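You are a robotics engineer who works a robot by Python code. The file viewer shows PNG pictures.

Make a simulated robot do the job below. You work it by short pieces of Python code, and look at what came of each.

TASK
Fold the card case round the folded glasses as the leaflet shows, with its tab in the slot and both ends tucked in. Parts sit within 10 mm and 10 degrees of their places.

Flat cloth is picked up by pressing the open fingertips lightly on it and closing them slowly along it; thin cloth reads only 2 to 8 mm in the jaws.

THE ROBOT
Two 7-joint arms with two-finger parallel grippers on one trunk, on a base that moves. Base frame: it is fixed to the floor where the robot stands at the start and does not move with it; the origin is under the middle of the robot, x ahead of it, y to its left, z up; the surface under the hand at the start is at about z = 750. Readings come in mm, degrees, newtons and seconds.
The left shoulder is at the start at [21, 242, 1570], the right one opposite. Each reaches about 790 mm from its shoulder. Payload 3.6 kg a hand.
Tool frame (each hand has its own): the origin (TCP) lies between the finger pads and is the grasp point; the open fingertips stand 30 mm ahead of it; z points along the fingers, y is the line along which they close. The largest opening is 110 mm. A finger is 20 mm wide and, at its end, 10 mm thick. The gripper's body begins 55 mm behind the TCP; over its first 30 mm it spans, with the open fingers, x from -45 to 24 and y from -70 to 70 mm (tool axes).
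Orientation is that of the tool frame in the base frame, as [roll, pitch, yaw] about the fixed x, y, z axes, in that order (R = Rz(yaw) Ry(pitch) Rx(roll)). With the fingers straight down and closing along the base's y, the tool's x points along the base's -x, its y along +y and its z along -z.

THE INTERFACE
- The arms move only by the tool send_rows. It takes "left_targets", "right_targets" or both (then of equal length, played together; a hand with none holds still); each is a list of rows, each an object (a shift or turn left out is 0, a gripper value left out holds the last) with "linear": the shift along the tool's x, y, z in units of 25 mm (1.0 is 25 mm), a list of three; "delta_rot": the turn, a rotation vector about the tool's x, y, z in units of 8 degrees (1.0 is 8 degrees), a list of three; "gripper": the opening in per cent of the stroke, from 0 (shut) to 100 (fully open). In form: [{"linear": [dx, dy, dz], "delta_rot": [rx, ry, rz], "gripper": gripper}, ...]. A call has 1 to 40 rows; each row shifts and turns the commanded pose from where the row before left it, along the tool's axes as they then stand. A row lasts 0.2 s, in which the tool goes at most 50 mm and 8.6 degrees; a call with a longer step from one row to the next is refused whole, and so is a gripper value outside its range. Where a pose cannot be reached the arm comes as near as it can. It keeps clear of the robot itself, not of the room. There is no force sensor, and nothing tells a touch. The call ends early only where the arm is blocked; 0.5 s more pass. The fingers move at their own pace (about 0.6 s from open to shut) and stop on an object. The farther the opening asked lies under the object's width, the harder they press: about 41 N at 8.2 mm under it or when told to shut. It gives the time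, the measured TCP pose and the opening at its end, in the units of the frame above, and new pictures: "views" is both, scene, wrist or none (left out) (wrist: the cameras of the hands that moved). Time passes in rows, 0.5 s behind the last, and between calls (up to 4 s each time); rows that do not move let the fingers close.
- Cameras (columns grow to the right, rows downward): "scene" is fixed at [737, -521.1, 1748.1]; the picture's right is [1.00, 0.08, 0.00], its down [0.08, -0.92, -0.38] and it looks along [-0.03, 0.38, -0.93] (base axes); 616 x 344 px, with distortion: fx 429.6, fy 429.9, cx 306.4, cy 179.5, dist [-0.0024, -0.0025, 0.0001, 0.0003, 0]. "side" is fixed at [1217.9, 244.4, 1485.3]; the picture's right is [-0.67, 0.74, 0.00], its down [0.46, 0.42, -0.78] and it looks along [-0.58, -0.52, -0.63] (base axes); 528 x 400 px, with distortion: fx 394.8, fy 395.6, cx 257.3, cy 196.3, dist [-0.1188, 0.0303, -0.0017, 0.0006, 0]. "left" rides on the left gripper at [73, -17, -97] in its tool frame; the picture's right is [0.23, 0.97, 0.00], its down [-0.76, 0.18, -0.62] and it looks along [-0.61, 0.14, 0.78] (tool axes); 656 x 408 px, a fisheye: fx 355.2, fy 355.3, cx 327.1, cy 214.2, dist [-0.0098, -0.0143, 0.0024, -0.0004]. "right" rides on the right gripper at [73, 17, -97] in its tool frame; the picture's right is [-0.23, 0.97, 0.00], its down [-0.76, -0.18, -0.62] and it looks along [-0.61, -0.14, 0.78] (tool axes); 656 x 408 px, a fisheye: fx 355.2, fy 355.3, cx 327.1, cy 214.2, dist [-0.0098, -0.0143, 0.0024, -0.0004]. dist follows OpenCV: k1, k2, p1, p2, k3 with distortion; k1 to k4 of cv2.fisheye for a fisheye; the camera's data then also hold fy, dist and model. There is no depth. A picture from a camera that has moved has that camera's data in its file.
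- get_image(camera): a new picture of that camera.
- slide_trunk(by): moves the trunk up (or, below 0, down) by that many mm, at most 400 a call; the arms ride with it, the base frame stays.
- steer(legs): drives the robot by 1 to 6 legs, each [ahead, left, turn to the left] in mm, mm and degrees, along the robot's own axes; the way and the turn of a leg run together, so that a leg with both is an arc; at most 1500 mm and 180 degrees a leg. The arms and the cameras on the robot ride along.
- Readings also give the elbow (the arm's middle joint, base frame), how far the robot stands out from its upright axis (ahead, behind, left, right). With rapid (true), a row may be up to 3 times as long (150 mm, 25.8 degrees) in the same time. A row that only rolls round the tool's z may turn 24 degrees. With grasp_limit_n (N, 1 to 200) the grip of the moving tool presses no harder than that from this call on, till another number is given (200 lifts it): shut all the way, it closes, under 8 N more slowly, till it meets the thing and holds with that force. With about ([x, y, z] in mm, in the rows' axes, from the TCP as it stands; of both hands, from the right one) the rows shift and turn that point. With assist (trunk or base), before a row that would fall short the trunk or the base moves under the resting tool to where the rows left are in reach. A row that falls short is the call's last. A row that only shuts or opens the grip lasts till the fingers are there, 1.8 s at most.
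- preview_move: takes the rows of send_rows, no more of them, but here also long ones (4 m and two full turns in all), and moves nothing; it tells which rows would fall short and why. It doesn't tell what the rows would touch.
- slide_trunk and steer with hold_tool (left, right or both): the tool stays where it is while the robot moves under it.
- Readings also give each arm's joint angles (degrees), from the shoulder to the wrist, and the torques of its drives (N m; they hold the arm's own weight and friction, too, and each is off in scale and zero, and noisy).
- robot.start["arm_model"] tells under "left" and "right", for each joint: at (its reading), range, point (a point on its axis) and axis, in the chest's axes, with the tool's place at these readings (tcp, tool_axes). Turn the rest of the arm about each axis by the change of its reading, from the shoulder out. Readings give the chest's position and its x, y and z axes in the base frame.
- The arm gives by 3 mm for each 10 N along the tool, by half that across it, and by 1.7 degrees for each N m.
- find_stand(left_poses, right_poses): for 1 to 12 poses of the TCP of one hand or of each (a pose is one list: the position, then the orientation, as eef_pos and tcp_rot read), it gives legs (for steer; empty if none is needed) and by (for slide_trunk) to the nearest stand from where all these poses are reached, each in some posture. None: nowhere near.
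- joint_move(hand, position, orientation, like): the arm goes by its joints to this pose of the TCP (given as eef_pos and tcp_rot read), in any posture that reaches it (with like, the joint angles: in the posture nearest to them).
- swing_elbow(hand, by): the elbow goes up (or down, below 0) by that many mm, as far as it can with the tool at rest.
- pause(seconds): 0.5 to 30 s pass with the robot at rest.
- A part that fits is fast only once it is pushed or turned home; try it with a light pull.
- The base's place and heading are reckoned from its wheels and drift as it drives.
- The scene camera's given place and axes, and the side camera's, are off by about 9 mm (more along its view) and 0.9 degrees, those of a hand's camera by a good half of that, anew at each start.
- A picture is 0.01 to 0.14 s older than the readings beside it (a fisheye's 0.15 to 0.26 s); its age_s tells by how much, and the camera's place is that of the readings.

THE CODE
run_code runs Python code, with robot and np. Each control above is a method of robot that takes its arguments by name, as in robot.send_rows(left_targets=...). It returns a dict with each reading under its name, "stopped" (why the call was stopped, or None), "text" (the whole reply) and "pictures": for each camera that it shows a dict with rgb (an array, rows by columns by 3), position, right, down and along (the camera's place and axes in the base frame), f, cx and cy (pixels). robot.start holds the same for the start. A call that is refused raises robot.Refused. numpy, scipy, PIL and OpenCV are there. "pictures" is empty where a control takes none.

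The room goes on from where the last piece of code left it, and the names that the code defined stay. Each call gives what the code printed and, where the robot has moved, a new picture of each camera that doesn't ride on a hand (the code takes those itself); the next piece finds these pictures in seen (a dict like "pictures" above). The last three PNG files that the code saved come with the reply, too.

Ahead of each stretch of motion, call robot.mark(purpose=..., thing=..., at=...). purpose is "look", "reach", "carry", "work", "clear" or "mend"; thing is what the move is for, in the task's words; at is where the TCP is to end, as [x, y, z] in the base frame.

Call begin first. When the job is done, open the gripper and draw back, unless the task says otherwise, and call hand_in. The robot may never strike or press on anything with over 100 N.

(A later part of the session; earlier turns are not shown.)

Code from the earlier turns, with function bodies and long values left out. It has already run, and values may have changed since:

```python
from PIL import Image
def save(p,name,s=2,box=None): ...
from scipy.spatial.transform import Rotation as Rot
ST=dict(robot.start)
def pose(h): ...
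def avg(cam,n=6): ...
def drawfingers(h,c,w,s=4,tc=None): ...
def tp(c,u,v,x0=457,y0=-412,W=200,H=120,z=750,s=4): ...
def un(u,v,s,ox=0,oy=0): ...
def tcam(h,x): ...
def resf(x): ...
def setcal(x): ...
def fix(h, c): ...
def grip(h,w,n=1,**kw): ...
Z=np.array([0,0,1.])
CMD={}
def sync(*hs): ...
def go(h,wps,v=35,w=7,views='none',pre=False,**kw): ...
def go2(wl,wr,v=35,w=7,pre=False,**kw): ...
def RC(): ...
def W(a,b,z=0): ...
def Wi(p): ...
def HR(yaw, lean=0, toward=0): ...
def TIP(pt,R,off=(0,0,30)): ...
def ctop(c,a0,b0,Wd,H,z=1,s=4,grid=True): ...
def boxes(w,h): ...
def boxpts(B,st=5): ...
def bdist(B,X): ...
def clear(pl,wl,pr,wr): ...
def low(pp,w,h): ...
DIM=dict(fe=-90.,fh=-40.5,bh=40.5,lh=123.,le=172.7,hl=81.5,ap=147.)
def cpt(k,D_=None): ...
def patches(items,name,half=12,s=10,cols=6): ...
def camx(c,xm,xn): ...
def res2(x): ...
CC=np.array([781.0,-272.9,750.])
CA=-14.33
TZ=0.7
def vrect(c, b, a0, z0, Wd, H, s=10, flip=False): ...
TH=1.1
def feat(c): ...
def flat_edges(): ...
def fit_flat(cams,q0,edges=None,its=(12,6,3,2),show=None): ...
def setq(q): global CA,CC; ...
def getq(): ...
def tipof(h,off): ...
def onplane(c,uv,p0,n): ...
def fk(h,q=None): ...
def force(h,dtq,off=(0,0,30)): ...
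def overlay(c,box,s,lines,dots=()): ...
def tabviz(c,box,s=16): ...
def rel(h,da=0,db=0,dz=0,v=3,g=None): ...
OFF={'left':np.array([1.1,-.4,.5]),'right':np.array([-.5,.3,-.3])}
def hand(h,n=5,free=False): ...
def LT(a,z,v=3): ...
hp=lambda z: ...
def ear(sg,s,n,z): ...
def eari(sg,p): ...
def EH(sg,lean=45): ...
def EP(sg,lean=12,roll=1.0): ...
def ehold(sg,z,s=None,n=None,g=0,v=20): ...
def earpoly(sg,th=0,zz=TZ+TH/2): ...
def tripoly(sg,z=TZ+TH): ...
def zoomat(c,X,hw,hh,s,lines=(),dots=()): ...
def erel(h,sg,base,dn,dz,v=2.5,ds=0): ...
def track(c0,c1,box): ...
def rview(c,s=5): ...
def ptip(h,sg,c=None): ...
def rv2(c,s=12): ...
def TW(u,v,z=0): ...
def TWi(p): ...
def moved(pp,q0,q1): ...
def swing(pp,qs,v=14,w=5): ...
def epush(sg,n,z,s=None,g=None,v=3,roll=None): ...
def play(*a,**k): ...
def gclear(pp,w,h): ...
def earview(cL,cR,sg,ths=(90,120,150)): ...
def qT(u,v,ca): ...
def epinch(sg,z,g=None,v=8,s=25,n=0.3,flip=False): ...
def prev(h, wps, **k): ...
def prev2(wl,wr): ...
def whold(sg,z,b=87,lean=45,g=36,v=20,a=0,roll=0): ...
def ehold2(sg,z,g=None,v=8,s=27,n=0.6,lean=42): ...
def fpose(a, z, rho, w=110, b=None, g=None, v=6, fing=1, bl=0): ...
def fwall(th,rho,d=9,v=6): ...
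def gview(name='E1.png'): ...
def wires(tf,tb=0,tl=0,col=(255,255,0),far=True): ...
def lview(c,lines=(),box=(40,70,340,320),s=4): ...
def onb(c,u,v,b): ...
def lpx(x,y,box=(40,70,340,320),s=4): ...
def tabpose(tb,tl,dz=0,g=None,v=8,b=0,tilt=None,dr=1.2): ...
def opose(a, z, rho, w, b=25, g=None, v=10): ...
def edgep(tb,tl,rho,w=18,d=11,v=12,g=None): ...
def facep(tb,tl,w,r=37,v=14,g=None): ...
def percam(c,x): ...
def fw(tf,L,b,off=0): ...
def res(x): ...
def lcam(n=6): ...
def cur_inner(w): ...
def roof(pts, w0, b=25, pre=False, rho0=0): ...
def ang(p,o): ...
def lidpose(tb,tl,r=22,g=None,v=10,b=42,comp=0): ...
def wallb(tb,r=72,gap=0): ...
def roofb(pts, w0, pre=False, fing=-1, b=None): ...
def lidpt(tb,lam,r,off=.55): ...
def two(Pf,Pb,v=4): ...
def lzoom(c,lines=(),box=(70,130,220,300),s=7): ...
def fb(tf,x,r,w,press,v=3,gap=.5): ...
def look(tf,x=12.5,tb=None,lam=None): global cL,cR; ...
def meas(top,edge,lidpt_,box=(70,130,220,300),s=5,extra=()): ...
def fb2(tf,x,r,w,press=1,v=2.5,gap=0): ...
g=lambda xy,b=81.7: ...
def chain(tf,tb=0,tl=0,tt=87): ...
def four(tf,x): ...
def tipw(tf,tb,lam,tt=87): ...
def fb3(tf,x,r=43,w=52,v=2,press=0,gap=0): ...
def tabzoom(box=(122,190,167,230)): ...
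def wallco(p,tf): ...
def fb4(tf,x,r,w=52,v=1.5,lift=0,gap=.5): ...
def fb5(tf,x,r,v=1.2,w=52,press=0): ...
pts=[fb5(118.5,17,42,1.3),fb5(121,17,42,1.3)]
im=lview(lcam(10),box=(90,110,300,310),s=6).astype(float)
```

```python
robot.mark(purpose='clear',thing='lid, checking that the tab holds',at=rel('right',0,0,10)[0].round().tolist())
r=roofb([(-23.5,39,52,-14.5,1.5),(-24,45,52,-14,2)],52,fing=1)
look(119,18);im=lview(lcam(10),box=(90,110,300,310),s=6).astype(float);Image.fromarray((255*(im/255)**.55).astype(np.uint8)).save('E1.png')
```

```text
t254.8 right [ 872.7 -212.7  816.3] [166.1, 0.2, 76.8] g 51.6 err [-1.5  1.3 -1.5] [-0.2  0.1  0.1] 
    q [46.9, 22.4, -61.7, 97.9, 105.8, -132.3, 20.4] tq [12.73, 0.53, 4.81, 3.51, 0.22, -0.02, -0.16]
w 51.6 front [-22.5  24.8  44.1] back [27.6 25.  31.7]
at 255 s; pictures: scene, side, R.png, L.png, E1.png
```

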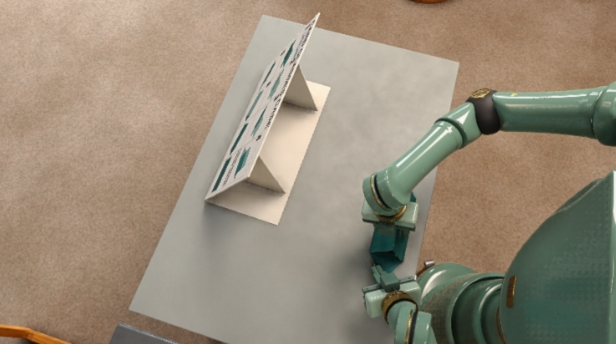

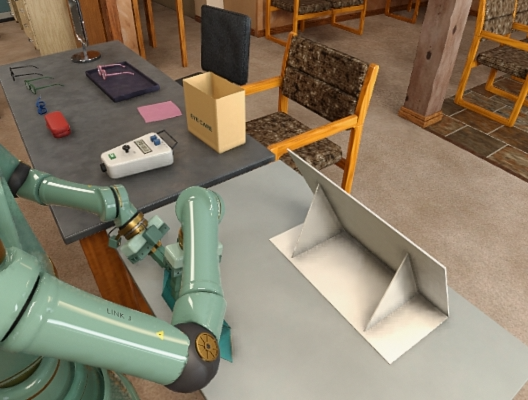

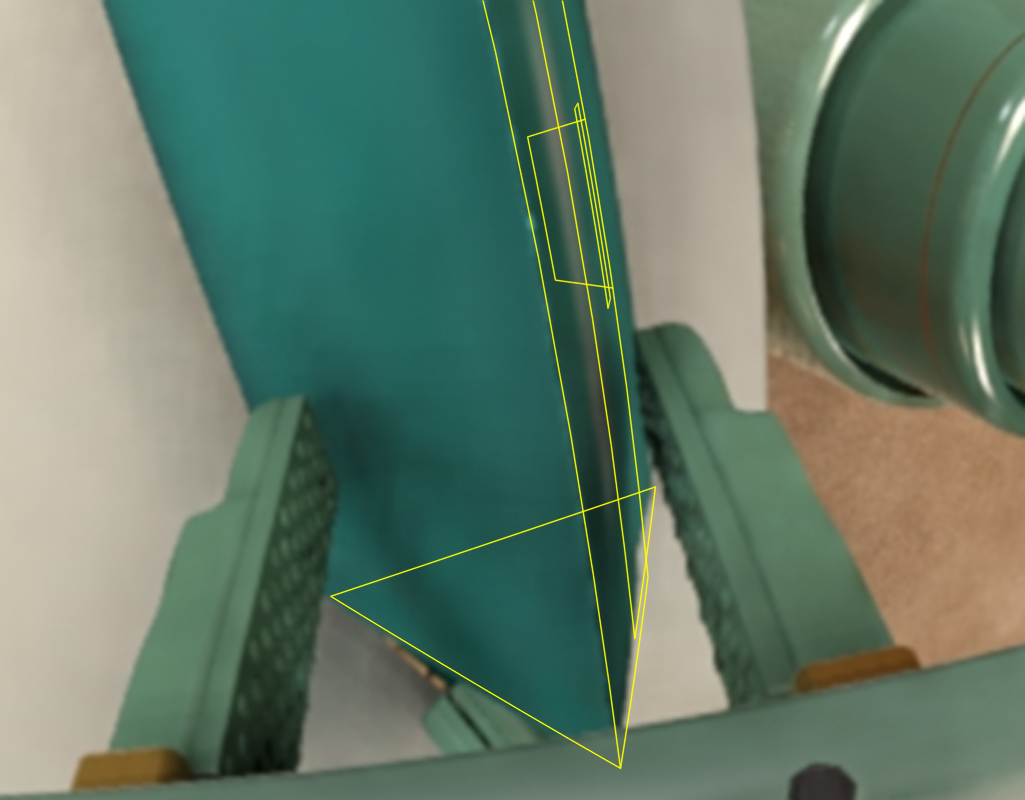

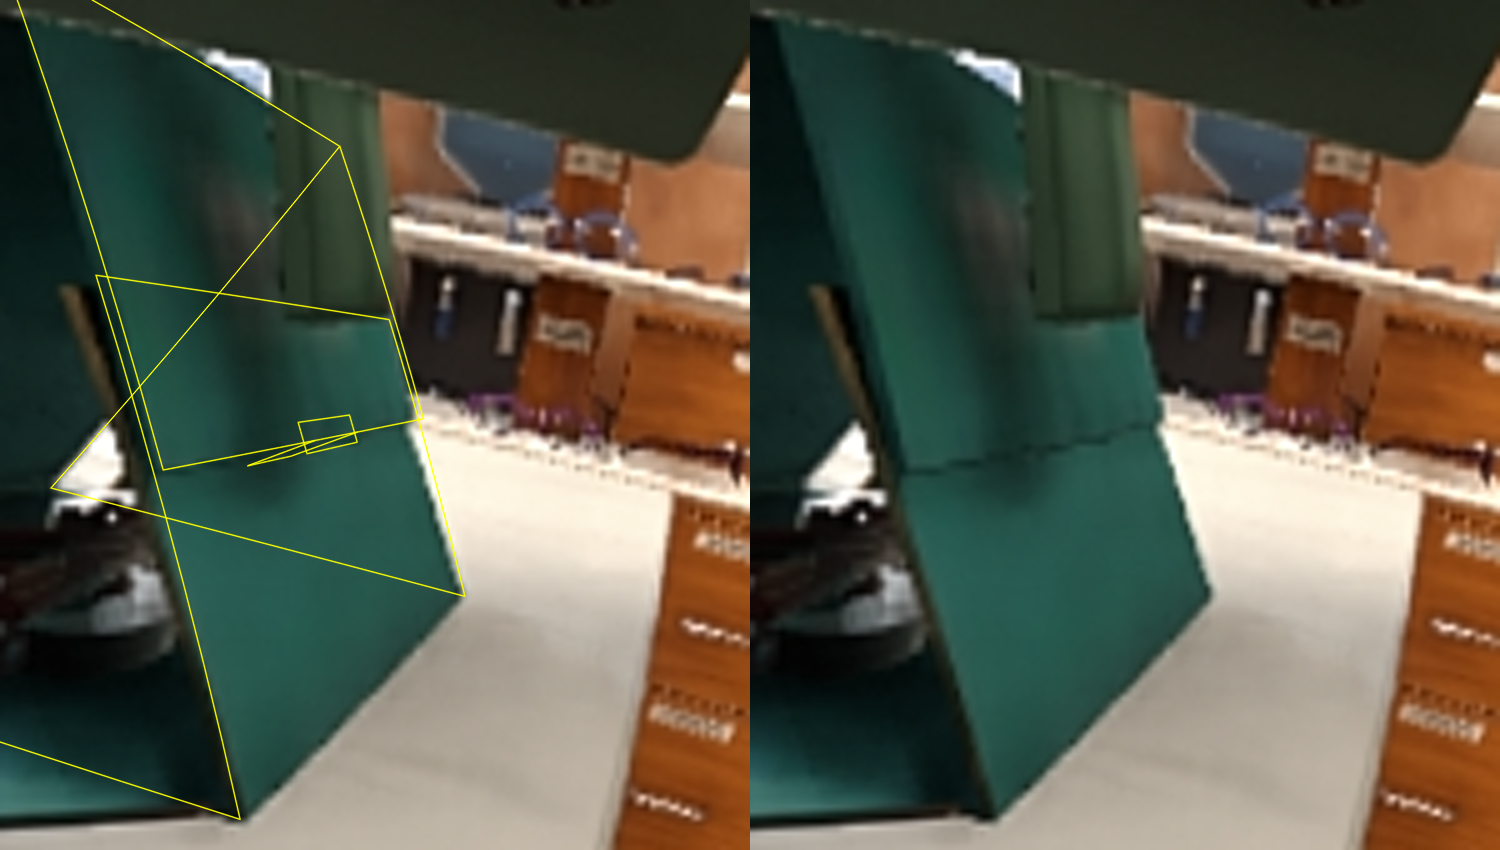

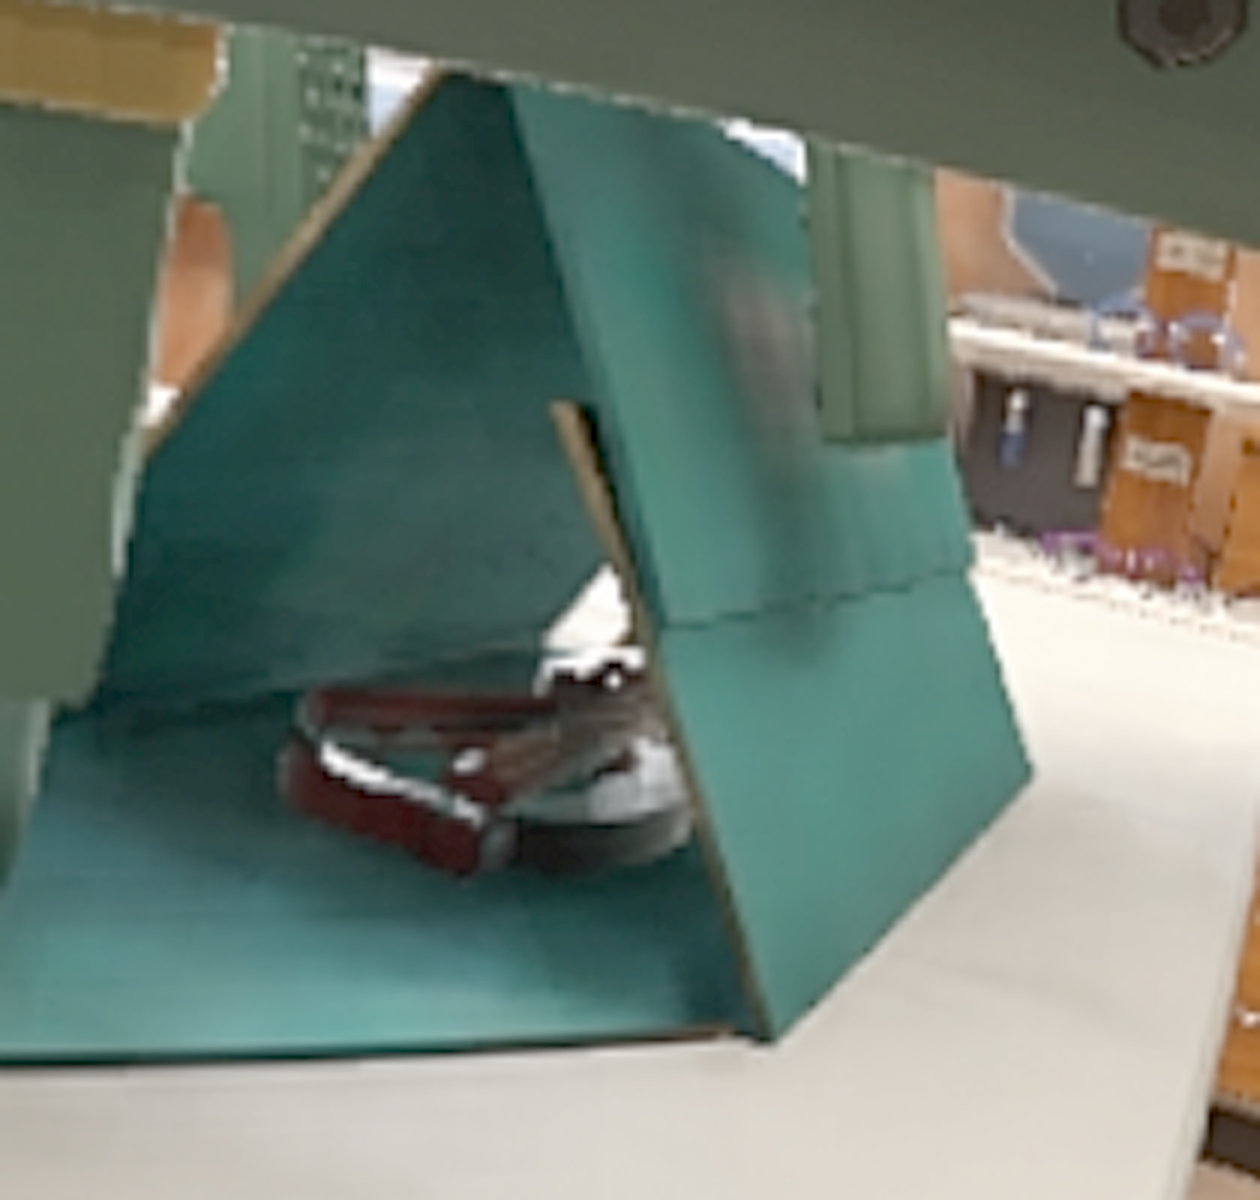

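```python
import inspect
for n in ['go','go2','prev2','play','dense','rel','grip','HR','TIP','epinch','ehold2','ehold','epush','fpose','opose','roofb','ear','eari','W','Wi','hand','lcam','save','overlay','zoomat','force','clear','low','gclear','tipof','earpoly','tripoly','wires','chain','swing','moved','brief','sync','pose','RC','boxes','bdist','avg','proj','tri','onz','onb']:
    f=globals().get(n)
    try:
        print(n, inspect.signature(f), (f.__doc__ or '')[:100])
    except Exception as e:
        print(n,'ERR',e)
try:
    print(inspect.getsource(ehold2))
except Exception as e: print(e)
print(getq()); print(CMD); 
```

```text
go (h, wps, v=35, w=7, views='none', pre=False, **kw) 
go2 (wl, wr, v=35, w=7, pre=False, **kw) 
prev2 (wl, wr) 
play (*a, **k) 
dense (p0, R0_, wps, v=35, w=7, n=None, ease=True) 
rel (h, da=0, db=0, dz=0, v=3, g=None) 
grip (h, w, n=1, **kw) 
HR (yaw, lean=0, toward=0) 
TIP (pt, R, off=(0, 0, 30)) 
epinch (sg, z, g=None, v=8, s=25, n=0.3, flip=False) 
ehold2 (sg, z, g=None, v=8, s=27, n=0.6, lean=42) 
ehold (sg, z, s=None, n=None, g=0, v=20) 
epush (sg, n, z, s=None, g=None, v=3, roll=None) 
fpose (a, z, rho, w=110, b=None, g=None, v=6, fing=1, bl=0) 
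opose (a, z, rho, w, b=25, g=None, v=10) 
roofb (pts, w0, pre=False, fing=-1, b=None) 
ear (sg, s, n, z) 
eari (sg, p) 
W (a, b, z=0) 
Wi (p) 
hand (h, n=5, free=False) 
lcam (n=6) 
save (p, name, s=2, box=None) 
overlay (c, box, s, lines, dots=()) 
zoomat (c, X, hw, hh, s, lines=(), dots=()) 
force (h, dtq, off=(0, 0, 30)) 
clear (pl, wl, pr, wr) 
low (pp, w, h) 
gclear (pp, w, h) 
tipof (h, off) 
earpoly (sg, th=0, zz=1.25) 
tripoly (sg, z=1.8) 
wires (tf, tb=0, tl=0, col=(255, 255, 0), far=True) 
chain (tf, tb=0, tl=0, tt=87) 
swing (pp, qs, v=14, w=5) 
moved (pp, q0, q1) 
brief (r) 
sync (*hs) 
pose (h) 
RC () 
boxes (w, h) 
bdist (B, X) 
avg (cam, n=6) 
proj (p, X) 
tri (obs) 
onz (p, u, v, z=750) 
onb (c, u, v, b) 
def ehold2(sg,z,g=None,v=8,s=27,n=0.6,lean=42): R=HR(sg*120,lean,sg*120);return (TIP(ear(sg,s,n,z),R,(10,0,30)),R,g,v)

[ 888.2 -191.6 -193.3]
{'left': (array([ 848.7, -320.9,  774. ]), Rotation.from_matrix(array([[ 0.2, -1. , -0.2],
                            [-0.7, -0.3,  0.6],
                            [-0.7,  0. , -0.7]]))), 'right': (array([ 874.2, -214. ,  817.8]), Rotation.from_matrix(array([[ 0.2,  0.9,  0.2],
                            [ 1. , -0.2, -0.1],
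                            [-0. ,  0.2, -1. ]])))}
at 255 s; pictures: none, as the robot has not moved
```

```python
cs=avg('scene');cd=avg('side');cr=hand('right');cl=lcam()
save(cs,'a_scene.png',2);save(cd,'a_side.png',2);save(cr,'a_right.png',2)
```

```text
at 255 s; pictures: a_scene.png, a_side.png, a_right.png
```

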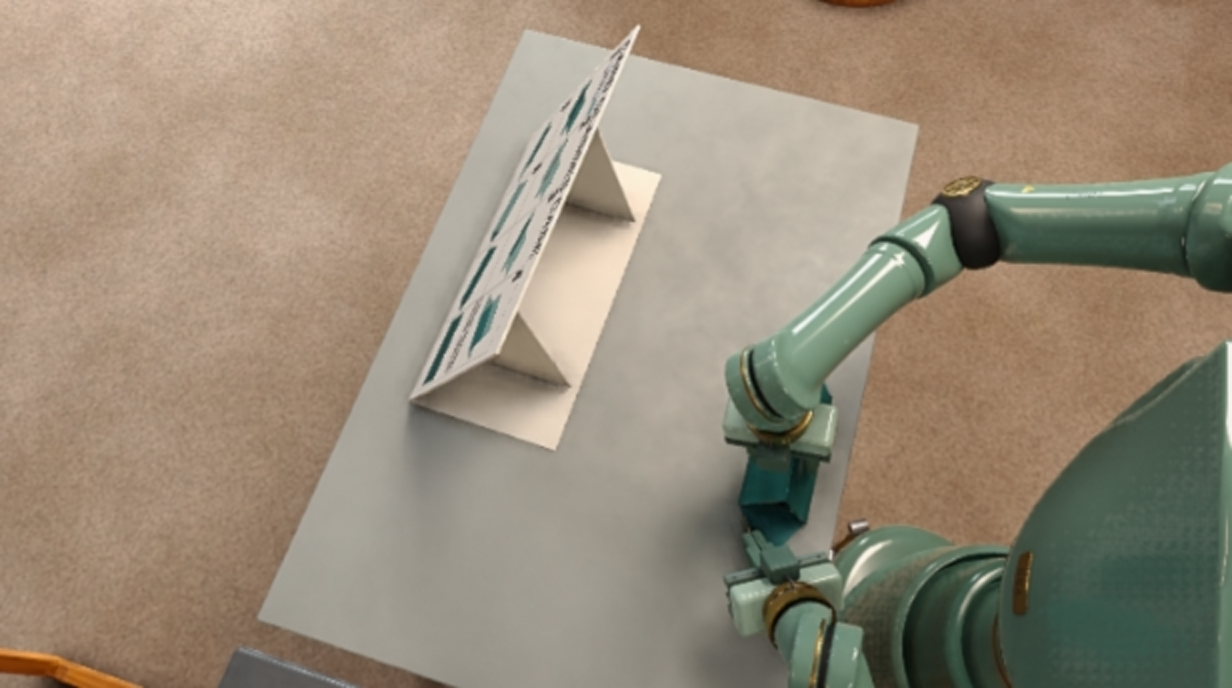

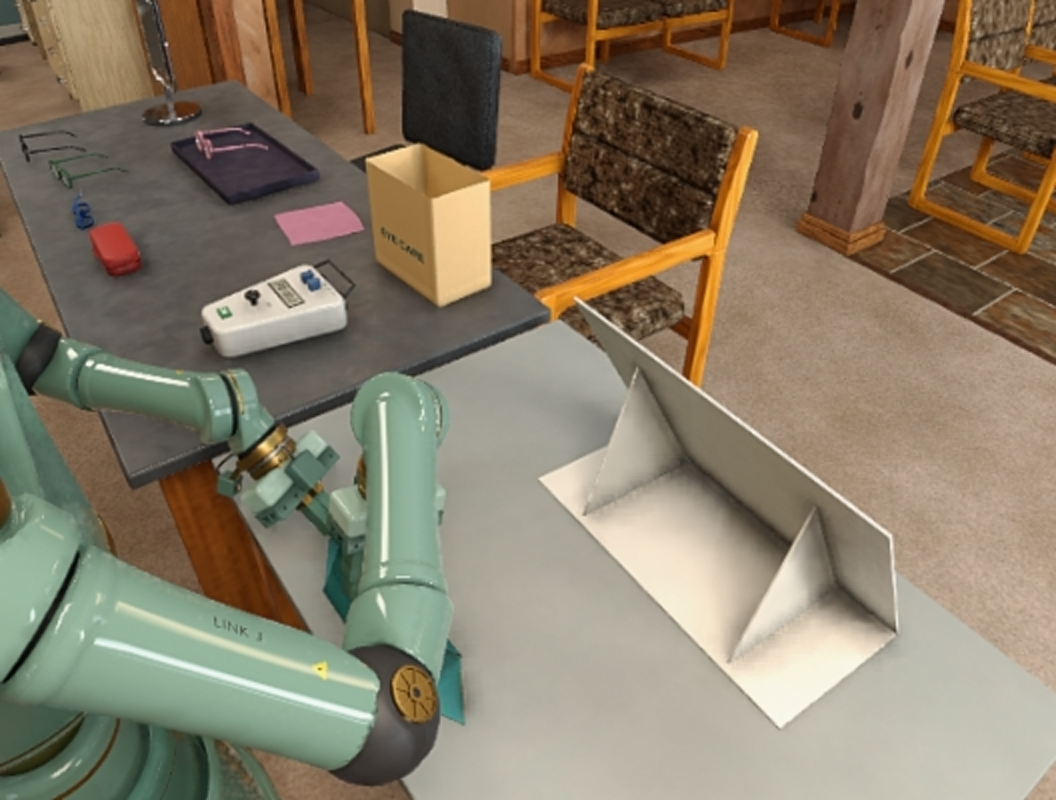

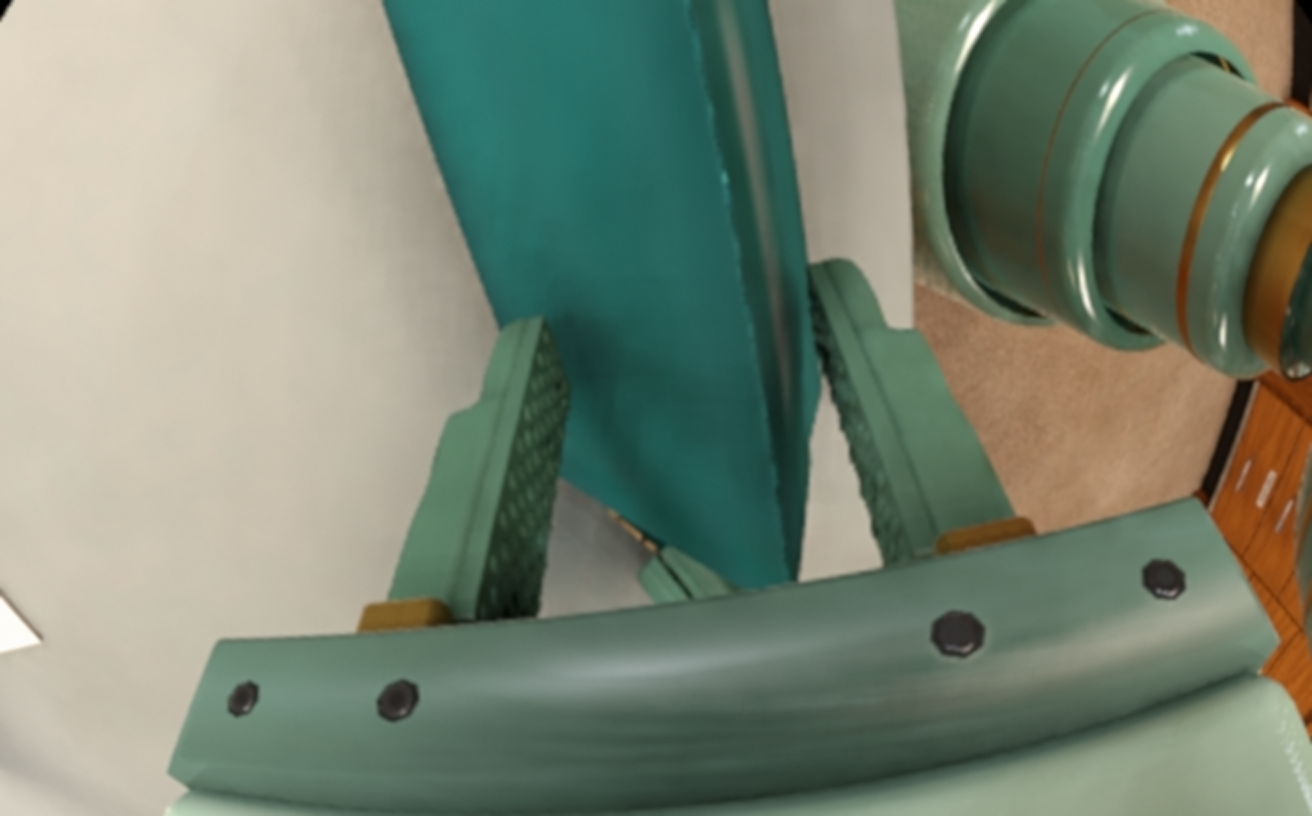

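```python
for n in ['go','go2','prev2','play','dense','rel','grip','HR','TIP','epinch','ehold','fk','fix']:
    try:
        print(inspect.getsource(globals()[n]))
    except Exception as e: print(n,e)
print(DIM,OFF,CC,CA,TZ,TH)
print({k:ST[k] for k in ST if k not in('text',)})
save(cl,'a_left.png',2)
```

```text
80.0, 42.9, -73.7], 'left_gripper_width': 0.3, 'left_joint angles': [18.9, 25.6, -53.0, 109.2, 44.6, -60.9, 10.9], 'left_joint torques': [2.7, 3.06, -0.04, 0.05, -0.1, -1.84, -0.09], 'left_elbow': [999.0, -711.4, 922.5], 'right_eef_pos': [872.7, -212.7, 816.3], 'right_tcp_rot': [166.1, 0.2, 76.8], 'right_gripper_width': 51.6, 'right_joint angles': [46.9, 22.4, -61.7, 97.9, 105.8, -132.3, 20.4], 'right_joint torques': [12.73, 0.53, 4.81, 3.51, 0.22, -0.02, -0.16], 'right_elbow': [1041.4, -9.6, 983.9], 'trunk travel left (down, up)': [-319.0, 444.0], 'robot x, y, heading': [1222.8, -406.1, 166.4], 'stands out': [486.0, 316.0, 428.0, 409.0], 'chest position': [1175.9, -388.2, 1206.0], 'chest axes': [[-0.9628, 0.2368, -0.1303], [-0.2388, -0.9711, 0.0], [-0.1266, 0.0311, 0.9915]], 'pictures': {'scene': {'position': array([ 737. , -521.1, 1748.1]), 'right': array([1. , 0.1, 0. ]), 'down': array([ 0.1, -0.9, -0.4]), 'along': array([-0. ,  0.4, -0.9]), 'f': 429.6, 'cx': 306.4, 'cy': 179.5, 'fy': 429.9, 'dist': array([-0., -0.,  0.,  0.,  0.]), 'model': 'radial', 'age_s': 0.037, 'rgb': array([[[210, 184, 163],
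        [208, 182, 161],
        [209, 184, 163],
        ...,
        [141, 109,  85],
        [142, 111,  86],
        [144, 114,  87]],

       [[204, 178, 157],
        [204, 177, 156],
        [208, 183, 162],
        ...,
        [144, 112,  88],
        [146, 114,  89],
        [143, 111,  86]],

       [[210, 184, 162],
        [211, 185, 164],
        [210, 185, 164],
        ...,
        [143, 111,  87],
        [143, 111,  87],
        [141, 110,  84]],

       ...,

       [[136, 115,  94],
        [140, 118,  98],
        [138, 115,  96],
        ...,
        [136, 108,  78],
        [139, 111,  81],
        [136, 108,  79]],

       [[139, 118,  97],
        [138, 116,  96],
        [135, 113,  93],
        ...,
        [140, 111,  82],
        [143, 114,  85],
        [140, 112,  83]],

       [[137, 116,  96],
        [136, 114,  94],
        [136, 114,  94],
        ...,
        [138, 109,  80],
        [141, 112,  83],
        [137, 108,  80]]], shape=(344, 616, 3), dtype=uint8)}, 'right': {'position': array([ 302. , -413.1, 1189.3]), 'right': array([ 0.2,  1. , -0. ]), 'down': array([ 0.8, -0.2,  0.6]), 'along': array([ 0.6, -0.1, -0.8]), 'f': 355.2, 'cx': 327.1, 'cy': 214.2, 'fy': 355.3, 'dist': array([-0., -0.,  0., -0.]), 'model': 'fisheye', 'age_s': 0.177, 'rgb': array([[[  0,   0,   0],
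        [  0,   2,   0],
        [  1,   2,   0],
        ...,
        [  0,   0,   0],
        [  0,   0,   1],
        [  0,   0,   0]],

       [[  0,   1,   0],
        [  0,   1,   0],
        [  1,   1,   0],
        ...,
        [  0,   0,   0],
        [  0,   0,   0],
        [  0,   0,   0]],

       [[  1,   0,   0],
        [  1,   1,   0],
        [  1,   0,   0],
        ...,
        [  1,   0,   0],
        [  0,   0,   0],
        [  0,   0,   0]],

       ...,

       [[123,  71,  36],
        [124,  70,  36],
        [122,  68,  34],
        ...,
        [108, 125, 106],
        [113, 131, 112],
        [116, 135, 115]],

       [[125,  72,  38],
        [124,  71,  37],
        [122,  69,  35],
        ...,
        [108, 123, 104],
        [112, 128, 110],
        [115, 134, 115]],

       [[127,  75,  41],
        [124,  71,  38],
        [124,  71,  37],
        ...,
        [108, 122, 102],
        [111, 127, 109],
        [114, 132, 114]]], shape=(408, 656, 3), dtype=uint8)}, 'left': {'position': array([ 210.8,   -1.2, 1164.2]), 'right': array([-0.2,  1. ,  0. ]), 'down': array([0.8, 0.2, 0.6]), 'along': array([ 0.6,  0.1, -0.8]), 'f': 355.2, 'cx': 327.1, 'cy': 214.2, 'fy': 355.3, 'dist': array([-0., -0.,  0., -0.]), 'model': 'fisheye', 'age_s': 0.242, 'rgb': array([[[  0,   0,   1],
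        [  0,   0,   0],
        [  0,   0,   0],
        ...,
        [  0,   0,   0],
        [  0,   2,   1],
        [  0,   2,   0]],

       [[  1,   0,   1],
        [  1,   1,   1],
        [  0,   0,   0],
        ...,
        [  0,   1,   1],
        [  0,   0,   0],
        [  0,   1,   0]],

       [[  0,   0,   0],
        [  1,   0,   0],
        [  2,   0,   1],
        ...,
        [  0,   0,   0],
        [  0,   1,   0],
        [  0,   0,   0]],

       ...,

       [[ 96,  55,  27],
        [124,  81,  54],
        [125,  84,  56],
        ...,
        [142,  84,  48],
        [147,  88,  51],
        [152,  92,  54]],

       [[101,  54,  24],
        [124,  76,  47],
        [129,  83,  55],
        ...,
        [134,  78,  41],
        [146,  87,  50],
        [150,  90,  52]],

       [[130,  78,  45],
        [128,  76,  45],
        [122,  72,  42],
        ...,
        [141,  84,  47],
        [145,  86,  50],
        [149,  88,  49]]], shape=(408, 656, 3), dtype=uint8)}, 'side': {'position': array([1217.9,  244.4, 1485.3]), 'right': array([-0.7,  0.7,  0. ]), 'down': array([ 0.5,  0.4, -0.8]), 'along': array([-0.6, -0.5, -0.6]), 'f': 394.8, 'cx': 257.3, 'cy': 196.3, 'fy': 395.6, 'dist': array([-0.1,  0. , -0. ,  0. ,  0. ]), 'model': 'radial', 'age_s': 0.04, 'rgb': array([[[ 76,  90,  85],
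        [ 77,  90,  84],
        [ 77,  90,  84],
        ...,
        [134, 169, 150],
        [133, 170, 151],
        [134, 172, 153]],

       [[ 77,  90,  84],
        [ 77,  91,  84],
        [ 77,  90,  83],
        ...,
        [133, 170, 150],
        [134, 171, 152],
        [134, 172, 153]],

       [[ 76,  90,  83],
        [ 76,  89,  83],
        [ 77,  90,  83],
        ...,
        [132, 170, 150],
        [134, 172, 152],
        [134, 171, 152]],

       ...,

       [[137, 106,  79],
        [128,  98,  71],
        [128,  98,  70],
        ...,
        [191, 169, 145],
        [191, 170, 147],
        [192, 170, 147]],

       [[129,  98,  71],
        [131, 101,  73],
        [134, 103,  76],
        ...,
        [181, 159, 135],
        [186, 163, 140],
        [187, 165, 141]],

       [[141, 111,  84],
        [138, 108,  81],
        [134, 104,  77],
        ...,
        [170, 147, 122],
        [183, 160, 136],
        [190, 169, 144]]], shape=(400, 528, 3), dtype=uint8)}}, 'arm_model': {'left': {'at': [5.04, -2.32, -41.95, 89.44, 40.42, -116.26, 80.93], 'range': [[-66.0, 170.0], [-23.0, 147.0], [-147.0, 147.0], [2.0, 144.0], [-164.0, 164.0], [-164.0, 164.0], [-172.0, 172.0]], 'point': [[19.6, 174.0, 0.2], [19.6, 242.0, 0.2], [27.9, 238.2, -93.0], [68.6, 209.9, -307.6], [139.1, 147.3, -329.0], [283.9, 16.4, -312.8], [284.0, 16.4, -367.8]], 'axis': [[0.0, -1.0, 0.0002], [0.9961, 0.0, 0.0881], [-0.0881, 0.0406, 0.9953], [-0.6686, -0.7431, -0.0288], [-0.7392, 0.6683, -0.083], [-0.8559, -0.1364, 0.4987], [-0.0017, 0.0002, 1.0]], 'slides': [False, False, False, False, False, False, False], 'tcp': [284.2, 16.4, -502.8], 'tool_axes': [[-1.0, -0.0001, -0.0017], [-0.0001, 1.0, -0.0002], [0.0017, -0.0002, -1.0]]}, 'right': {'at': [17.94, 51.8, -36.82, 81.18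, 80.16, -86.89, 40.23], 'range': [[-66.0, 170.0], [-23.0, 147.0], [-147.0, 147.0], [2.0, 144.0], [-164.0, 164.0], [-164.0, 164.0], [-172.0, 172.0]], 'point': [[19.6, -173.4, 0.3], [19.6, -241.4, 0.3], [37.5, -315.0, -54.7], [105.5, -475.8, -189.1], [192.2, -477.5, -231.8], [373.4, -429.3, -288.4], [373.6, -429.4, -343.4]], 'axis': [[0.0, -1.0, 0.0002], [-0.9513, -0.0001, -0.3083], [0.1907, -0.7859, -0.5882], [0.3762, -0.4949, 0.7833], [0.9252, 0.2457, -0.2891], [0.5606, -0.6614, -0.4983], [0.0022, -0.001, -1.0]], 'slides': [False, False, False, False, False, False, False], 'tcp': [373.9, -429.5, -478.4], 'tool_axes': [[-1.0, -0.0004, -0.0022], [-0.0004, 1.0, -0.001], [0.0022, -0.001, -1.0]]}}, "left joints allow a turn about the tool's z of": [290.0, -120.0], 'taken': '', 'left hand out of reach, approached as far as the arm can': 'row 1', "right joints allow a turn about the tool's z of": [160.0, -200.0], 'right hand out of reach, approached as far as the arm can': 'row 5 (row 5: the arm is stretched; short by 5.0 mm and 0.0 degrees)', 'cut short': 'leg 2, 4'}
at 255 s; pictures: a_left.png
```

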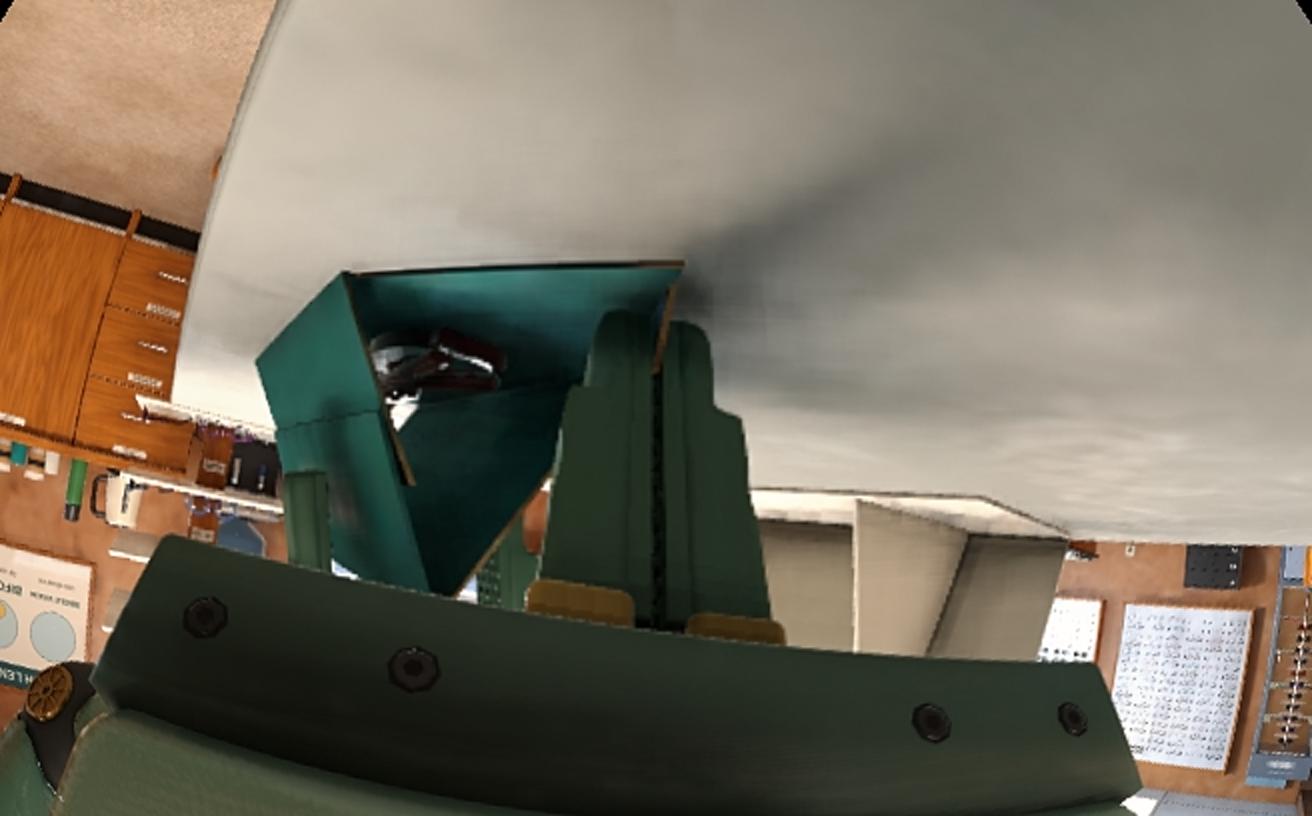

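```python
HZ=1.25;HB=81.7;HT=65.45
def tax(sg,th):
    c,s=np.cos(np.radians(th)),np.sin(np.radians(th))
    r=np.array([0,sg*c,s]);h=np.array([0,-sg*s,c]);a=np.array([1.,0,0])
    return r,h,.5*a-.866*r,.866*a+.5*r
def tpt(sg,th,s,n,h):
    r,hh,ss,nn=tax(sg,th);return np.array([0,sg*HB,HZ])+HT*r+s*ss+n*nn+h*hh
def tco(sg,th,X):
    r,hh,ss,nn=tax(sg,th);d=np.array(X)-tpt(sg,th,0,0,0);return np.array([d@ss,d@nn,d@hh]).T
def hrot(pp,sg,th,dz=0):
    dR=Rot.from_rotvec(RC().apply([sg,0,0])*th,degrees=True);o=W(0,sg*HB,HZ)
    return (o+dR.apply(pp[0]-o)+Z*dz,dR*pp[1])
pl0=pose('left');pr0=pose('right')
print('left tip corner',eari(1,tipof('left',(10,0,30))),'cmd',eari(1,Wi(CMD['left'][0]+CMD['left'][1].apply((10,0,30)))))
print('right tips',tipof('right',(0,26,30)),tipof('right',(0,-26,30)))
for th in(0,20,30,35,40,45,50):
    print(th,clear(hrot(pl0,1,th),0,pr0,45), [clear(hrot(pl0,1,th),0,fpose(-20,44,-14,w=45,b=bb,bl=bl)[:2],45).min() for bb,bl in((10,0),(0,0),(25,10),(25,20))])
```

```text
left tip corner [28.3  1.7  1.6] cmd [27.5  1.3 -5. ]
right tips [-22.2  24.2  43.4] [28.3 24.3 30.9]
0 [ 51.  68. 110. 146.  83.  75.  74.  82.] [np.float64(62.0), np.float64(70.0), np.float64(66.0), np.float64(75.0)]
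20 [ 15.  27.  61. 115.  59.  44.  67.  73.] [np.float64(27.0), np.float64(36.0), np.float64(30.0), np.float64(45.0)]
30 [ 0.  3. 32. 95. 47. 28. 63. 58.] [np.float64(7.0), np.float64(16.0), np.float64(10.0), np.float64(26.0)]
35 [ 0.  0. 18. 85. 41. 20. 60. 49.] [np.float64(0.0), np.float64(6.0), np.float64(1.0), np.float64(15.0)]
40 [ 0.  0.  5. 74. 36. 12. 58. 40.] [np.float64(0.0), np.float64(0.0), np.float64(0.0), np.float64(4.0)]
45 [ 0.  0.  0. 62. 31.  4. 55. 31.] [np.float64(0.0), np.float64(0.0), np.float64(0.0), np.float64(0.0)]
50 [ 0.  0.  0. 50. 27.  0. 52. 21.] [np.float64(0.0), np.float64(0.0), np.float64(0.0), np.float64(0.0)]
at 255 s; pictures: none, as the robot has not moved
```

```python
for th in(35,40,45,50):
    print(th,[clear(hrot(pl0,1,th),0,fpose(-20,44,-14,w=45,b=bb,bl=bl)[:2],45).min() for bb,bl in((-20,0),(-30,0),(-40,0),(-20,8),(20,30))])
def OB(sg,psi=30,kap=58,th0=70):
    r,h,s,n=tax(sg,th0);c,si=np.cos(np.radians(psi)),np.sin(np.radians(psi));z0=-si*n+c*h
    ck,sk=np.cos(np.radians(kap)),np.sin(np.radians(kap));z=ck*z0+sk*s;x=-(sk*z0-ck*s);z/=np.linalg.norm(z);x-=z*(x@z);x/=np.linalg.norm(x)
    return RC()*Rot.from_matrix(np.c_[x,np.cross(z,x),z])
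def ysign(sg,R): return np.sign(RC().inv().apply(R.apply([0,1,0]))[0])   # +1 if tool y points to the back (finger 2)
def cpose(sg,pt,R,w,g=None,v=8):  # upper inner tip corner of finger 1 at pt
    return (TIP(pt,R,(-10,-ysign(sg,R)*w/2,30)),R,g,v)
from matplotlib.path import Path as _P
```

```text
35 [np.float64(24.0), np.float64(33.0), np.float64(43.0), np.float64(37.0), np.float64(35.0)]
40 [np.float64(14.0), np.float64(23.0), np.float64(33.0), np.float64(26.0), np.float64(24.0)]
45 [np.float64(3.0), np.float64(13.0), np.float64(22.0), np.float64(16.0), np.float64(13.0)]
50 [np.float64(0.0), np.float64(1.0), np.float64(9.0), np.float64(4.0), np.float64(2.0)]
Traceback (most recent call last):
  File "code150", line 11, in <module>
    from matplotlib.path import Path as _P
ModuleNotFoundError: No module named 'matplotlib'
at 255 s; pictures: none, as the robot has not moved
```

```python
gs,gn=np.meshgrid(np.arange(0,75.7,.6),np.arange(-66,.01,.6));m=(gn>=-gs*1.732-1e-6)&(gn>=-(75.6-gs)*1.732-1e-6)
TRI=np.c_[gs[m],gn[m]];e_=np.arange(0,1.001,.005)[:,None]
TRI=np.vstack([TRI,e_*[37.8,-65.45],e_*[75.6,0]])
EARP=np.array([(9,0),(15.8,15),(32.4,15),(57.3,7.4),(64.5,0)]);gs,gh=np.meshgrid(np.arange(9,64.5,.5),np.arange(0,15.01,.25));m=gh<=np.interp(gs,EARP[:,0],EARP[:,1]);EAR=np.c_[gs[m],gh[m]]
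def tripts(sg,th):
    r,h,s,n=tax(sg,th);return tpt(sg,th,0,0,-.55)+TRI[:,:1]*s+TRI[:,1:]*n
def earpts(sg,th,e,off=.55):
    r,h,s,n=tax(sg,th);c,si=np.cos(np.radians(e)),np.sin(np.radians(e));return tpt(sg,th,0,0,0)+EAR[:,:1]*s+EAR[:,1:]*(c*n+si*h)+off*(si*n-c*h)
def sdf(bx,X):
    lo=np.array([b[0] for b in bx]);hi=np.array([b[1] for b in bx]);q=np.maximum(lo-X,X-hi);return np.linalg.norm(np.maximum(q,0),axis=1)+np.minimum(q.max(1),0)
def fing(w,s): return [((-10,10),tuple(sorted((s*w/2,s*(w/2+10)))),(8,30)),((-11,11),tuple(sorted((s*w/2,s*(w/2+18)))),(-55,8))]
def fd(pp,w,s,X):
    Y=pp[1].inv().apply(CC+RC().apply(X)-pp[0]);d=np.min([sdf(b,Y) for b in fing(w,s)],0);i=d.argmin();return d[i],X[i]
def tubepts():
    o=[]
    for p,q in(((40.5+.5,1.5),(-2.4+.5,73)),((-2.4,73),(-27,30)),((-41,1.5),(-27,30))):
        t=np.linspace(0,1,60)[:,None];L=np.array(p)*(1-t)+np.array(q)*t
        for b in np.r_[-81.7:-60:1,-60:60:6,81.7:60:-1]:o.append(np.c_[L[:,0],np.full(60,b),L[:,1]])
    return np.vstack(o)
TUBE=tubepts()
def simpush(sg,rows,w,th=22,h='left'):
    for pp in rows:
        ys=ysign(sg,pp[1])
        while fd(pp,w,-ys,tripts(sg,th))[0]<0 and th<120: th+=.5
        d1,X1=fd(pp,w,-ys,tripts(sg,th));dh=fd(pp,w,ys,tripts(sg,th))[0];e=90
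        de=fd(pp,w,ys,earpts(sg,th,90))[0]
        while fd(pp,w,ys,earpts(sg,th,e))[0]<0 and e<140:e+=1
        print('C1',Wi(pp[0]+pp[1].apply((-10,-ys*w/2,30))),'th %.1f'%th,'f1 d %.1f'%d1,tco(sg,th,X1),'| f2: tri %.1f ear %.1f ->%d'%(dh,de,e),tco(sg,th,fd(pp,w,ys,earpts(sg,th,e))[1]),'tube %.1f %.1f'%(fd(pp,w,-ys,TUBE)[0],fd(pp,w,ys,TUBE)[0]),'low',min(low(pp,w,h)))
R=OB(1);w=22
print(RC().inv().apply(R.as_matrix().T), np.degrees((R*pl0[1].inv()).magnitude()))
def c2pose(sg,th,s,n,R,w,g=None,v=6,hh=-.55):
    # finger 1 corner on the triangle's outer face, finger 2 corner at (s,n)
    ys=ysign(sg,R);d=RC().inv().apply(R.apply([0,ys*w,0]));r,h,ss,nn=tax(sg,th)
    return cpose(sg,tpt(sg,th,s-d@ss,n-d@nn,hh),R,w,g,v)
pts=[(-9,150,17),(-9,140,18),(-9,130,20),(-9,122,24),(-8,114,28)]
rows=[cpose(1,p,R,w) for p in pts]+[c2pose(1,th,21,n,R,w) for th,n in((50,4),(56,3),(60,2.5),(62,-1.2),(66,-1.2),(70,-1.2),(72,-1.2),(73,4),(78,5.5),(84,5.5),(90,5.5),(95,5.5))]
simpush(1,rows,w)
```

```text
[[ 0.6  0.6 -0.5]
 [ 0.7 -0.3  0.6]
 [ 0.2 -0.7 -0.7]] 61.38879248719626
C1 [ -9. 150.  17.] th 22.0 f1 d 14.2 [ 0.6 -1.  -0.6] | f2: tri 8.5 ear 10.4 ->90 [9.  0.5 0. ] tube 71.7 58.2 low 1.6
C1 [ -9. 140.  18.] th 22.0 f1 d 7.8 [ 4.5 -7.9 -0.6] | f2: tri 8.5 ear 3.7 ->90 [12.   0.5  6.5] tube 62.1 48.2 low 2.6
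C1 [ -9. 130.  20.] th 22.0 f1 d 0.9 [  7.9 -13.7  -0.5] | f2: tri 9.7 ear -1.0 ->97 [17.  -1.1 13.7] tube 52.5 38.1 low 4.6
C1 [ -9. 122.  24.] th 31.0 f1 d 0.2 [  9.4 -16.4  -0.5] | f2: tri 7.4 ear -2.0 ->104 [20.  -2.7 13.2] tube 44.4 30.0 low 8.6
C1 [ -8. 114.  28.] th 41.0 f1 d 0.3 [  9.4 -16.4  -0.5] | f2: tri 6.4 ear -2.1 ->105 [22.  -3.  13.2] tube 36.7 22.1 low 12.6
C1 [ -2.5 110.5  34.7] th 50.0 f1 d 0.1 [ 16.8 -12.6  -0.5] | f2: tri 11.2 ear 3.5 ->90 [21.   0.5 13. ] tube 34.4 20.6 low 19.2
C1 [ -3.4 105.7  35.9] th 56.0 f1 d 0.1 [ 18.  -14.4  -0.6] | f2: tri 9.7 ear 2.5 ->90 [21.   0.5 12.5] tube 29.8 16.2 low 20.5
C1 [ -3.8 102.7  36.5] th 60.0 f1 d 0.0 [ 19.2 -15.6  -0.5] | f2: tri 8.8 ear 2.0 ->90 [21.   0.5 12. ] tube 26.9 13.3 low 21.1
C1 [ -7.  100.4  35.2] th 62.0 f1 d 0.2 [ 19.2 -19.2  -0.5] | f2: tri 5.5 ear -1.0 ->99 [21.  -1.3 11.7] tube 23.8 10.0 low 19.8
C1 [-7.  97.6 35.7] th 66.0 f1 d 0.1 [ 20.4 -19.8  -0.6] | f2: tri 5.0 ear -1.0 ->99 [21.  -1.2 11. ] tube 21.5 7.4 low 20.2
C1 [-7.  94.9 36. ] th 70.0 f1 d 0.1 [ 21.  -20.4  -0.5] | f2: tri 4.5 ear -1.0 ->100 [21.  -1.3 10.4] tube 19.4 5.0 low 20.5
C1 [-7.  93.6 36. ] th 72.0 f1 d 0.2 [ 21.  -20.4  -0.6] | f2: tri 3.9 ear -1.1 ->100 [21.  -1.2  9.9] tube 18.4 3.7 low 20.6
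C1 [-2.5 93.7 38.6] th 73.0 f1 d 0.2 [ 21.6 -15.6  -0.5] | f2: tri 8.3 ear 3.5 ->90 [21.   0.5 10. ] tube 20.2 5.5 low 23.1
C1 [-1.2 90.4 39.3] th 78.0 f1 d 0.1 [ 22.2 -14.4  -0.6] | f2: tri 8.6 ear 5.0 ->90 [21.   0.5  9. ] tube 18.4 4.2 low 23.9
C1 [-1.2 86.2 39.1] th 83.5 f1 d 0.0 [ 22.8 -15.   -0.5] | f2: tri 7.8 ear 4.9 ->90 [21.   0.5  8.3] tube 16.1 3.8 low 23.7
C1 [-1.2 82.2 38.6] th 90.0 f1 d 0.2 [ 24.  -15.   -0.5] | f2: tri 6.9 ear 5.0 ->90 [21.   0.5  6.5] tube 14.1 3.6 low 23.1
C1 [-1.2 79.  37.9] th 95.0 f1 d 0.2 [ 24.6 -15.6  -0.6] | f2: tri 6.4 ear 5.0 ->90 [21.   0.5  5.5] tube 12.6 3.2 low 22.4
at 255 s; pictures: none, as the robot has not moved
```

```python
c_before=lcam(10);tqR0=np.array(ST['right_joint torques'])
wp=[fpose(-24,47,-14,w=52,b=15,v=14),fpose(-24,47,-14,w=52,b=-17,v=18),fpose(-23.6,45,-14,w=52,b=-27,v=10)]
robot.mark(purpose='reach',thing='roof of the card case, to hold it while the first end is folded',at=wp[-1][0].tolist())
r=go('right',wp)
tqR1=np.array(ST['right_joint torques'])
r=grip('right',40,n=4,grasp_limit_n=4)
print(tipof('right',(0,ST['right_gripper_width']/2,30)),tipof('right',(0,-ST['right_gripper_width']/2,30)),force('right',np.array(ST['right_joint torques'])-tqR1))
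c_after=lcam(10)
Image.fromarray(np.hstack([lzoom(c_before,box=(110,120,300,310),s=4),lzoom(c_after,box=(110,120,300,310),s=4)])).save('l.png')
save(hand('right'),'r.png',1.5)
```

```text
t256.2 right [ 885.  -161.7  817.3] [166.0, 0.3, 76.8] g 51.6 err [-0.7  1.6 -0.5] [-0.3  0.1  0.1] 
    q [44.5, 30.1, -57.9, 101.6, 106.9, -132.1, 15.5] tq [12.6, 2.12, 4.71, 3.52, 0.19, -0.06, -0.16]
t 258.0 stopped None
 left [848.2, -320.8, 780.4] [179.9, 42.9, -73.7] g0.3 q[18.9, 25.6, -52.9, 109.3, 44.6, -61.0, 11.0]
 right [885.2, -161.3, 818.3] [166.1, 0.2, 76.8] g40.3 q[44.6, 30.1, -58.0, 101.8, 107.1, -132.1, 15.7]
[-16.9 -28.7  44. ] [ 22.2 -28.6  34.3] [-2.2 -1.8  2.8]
at 258 s; pictures: scene, side, l.png, r.png
```

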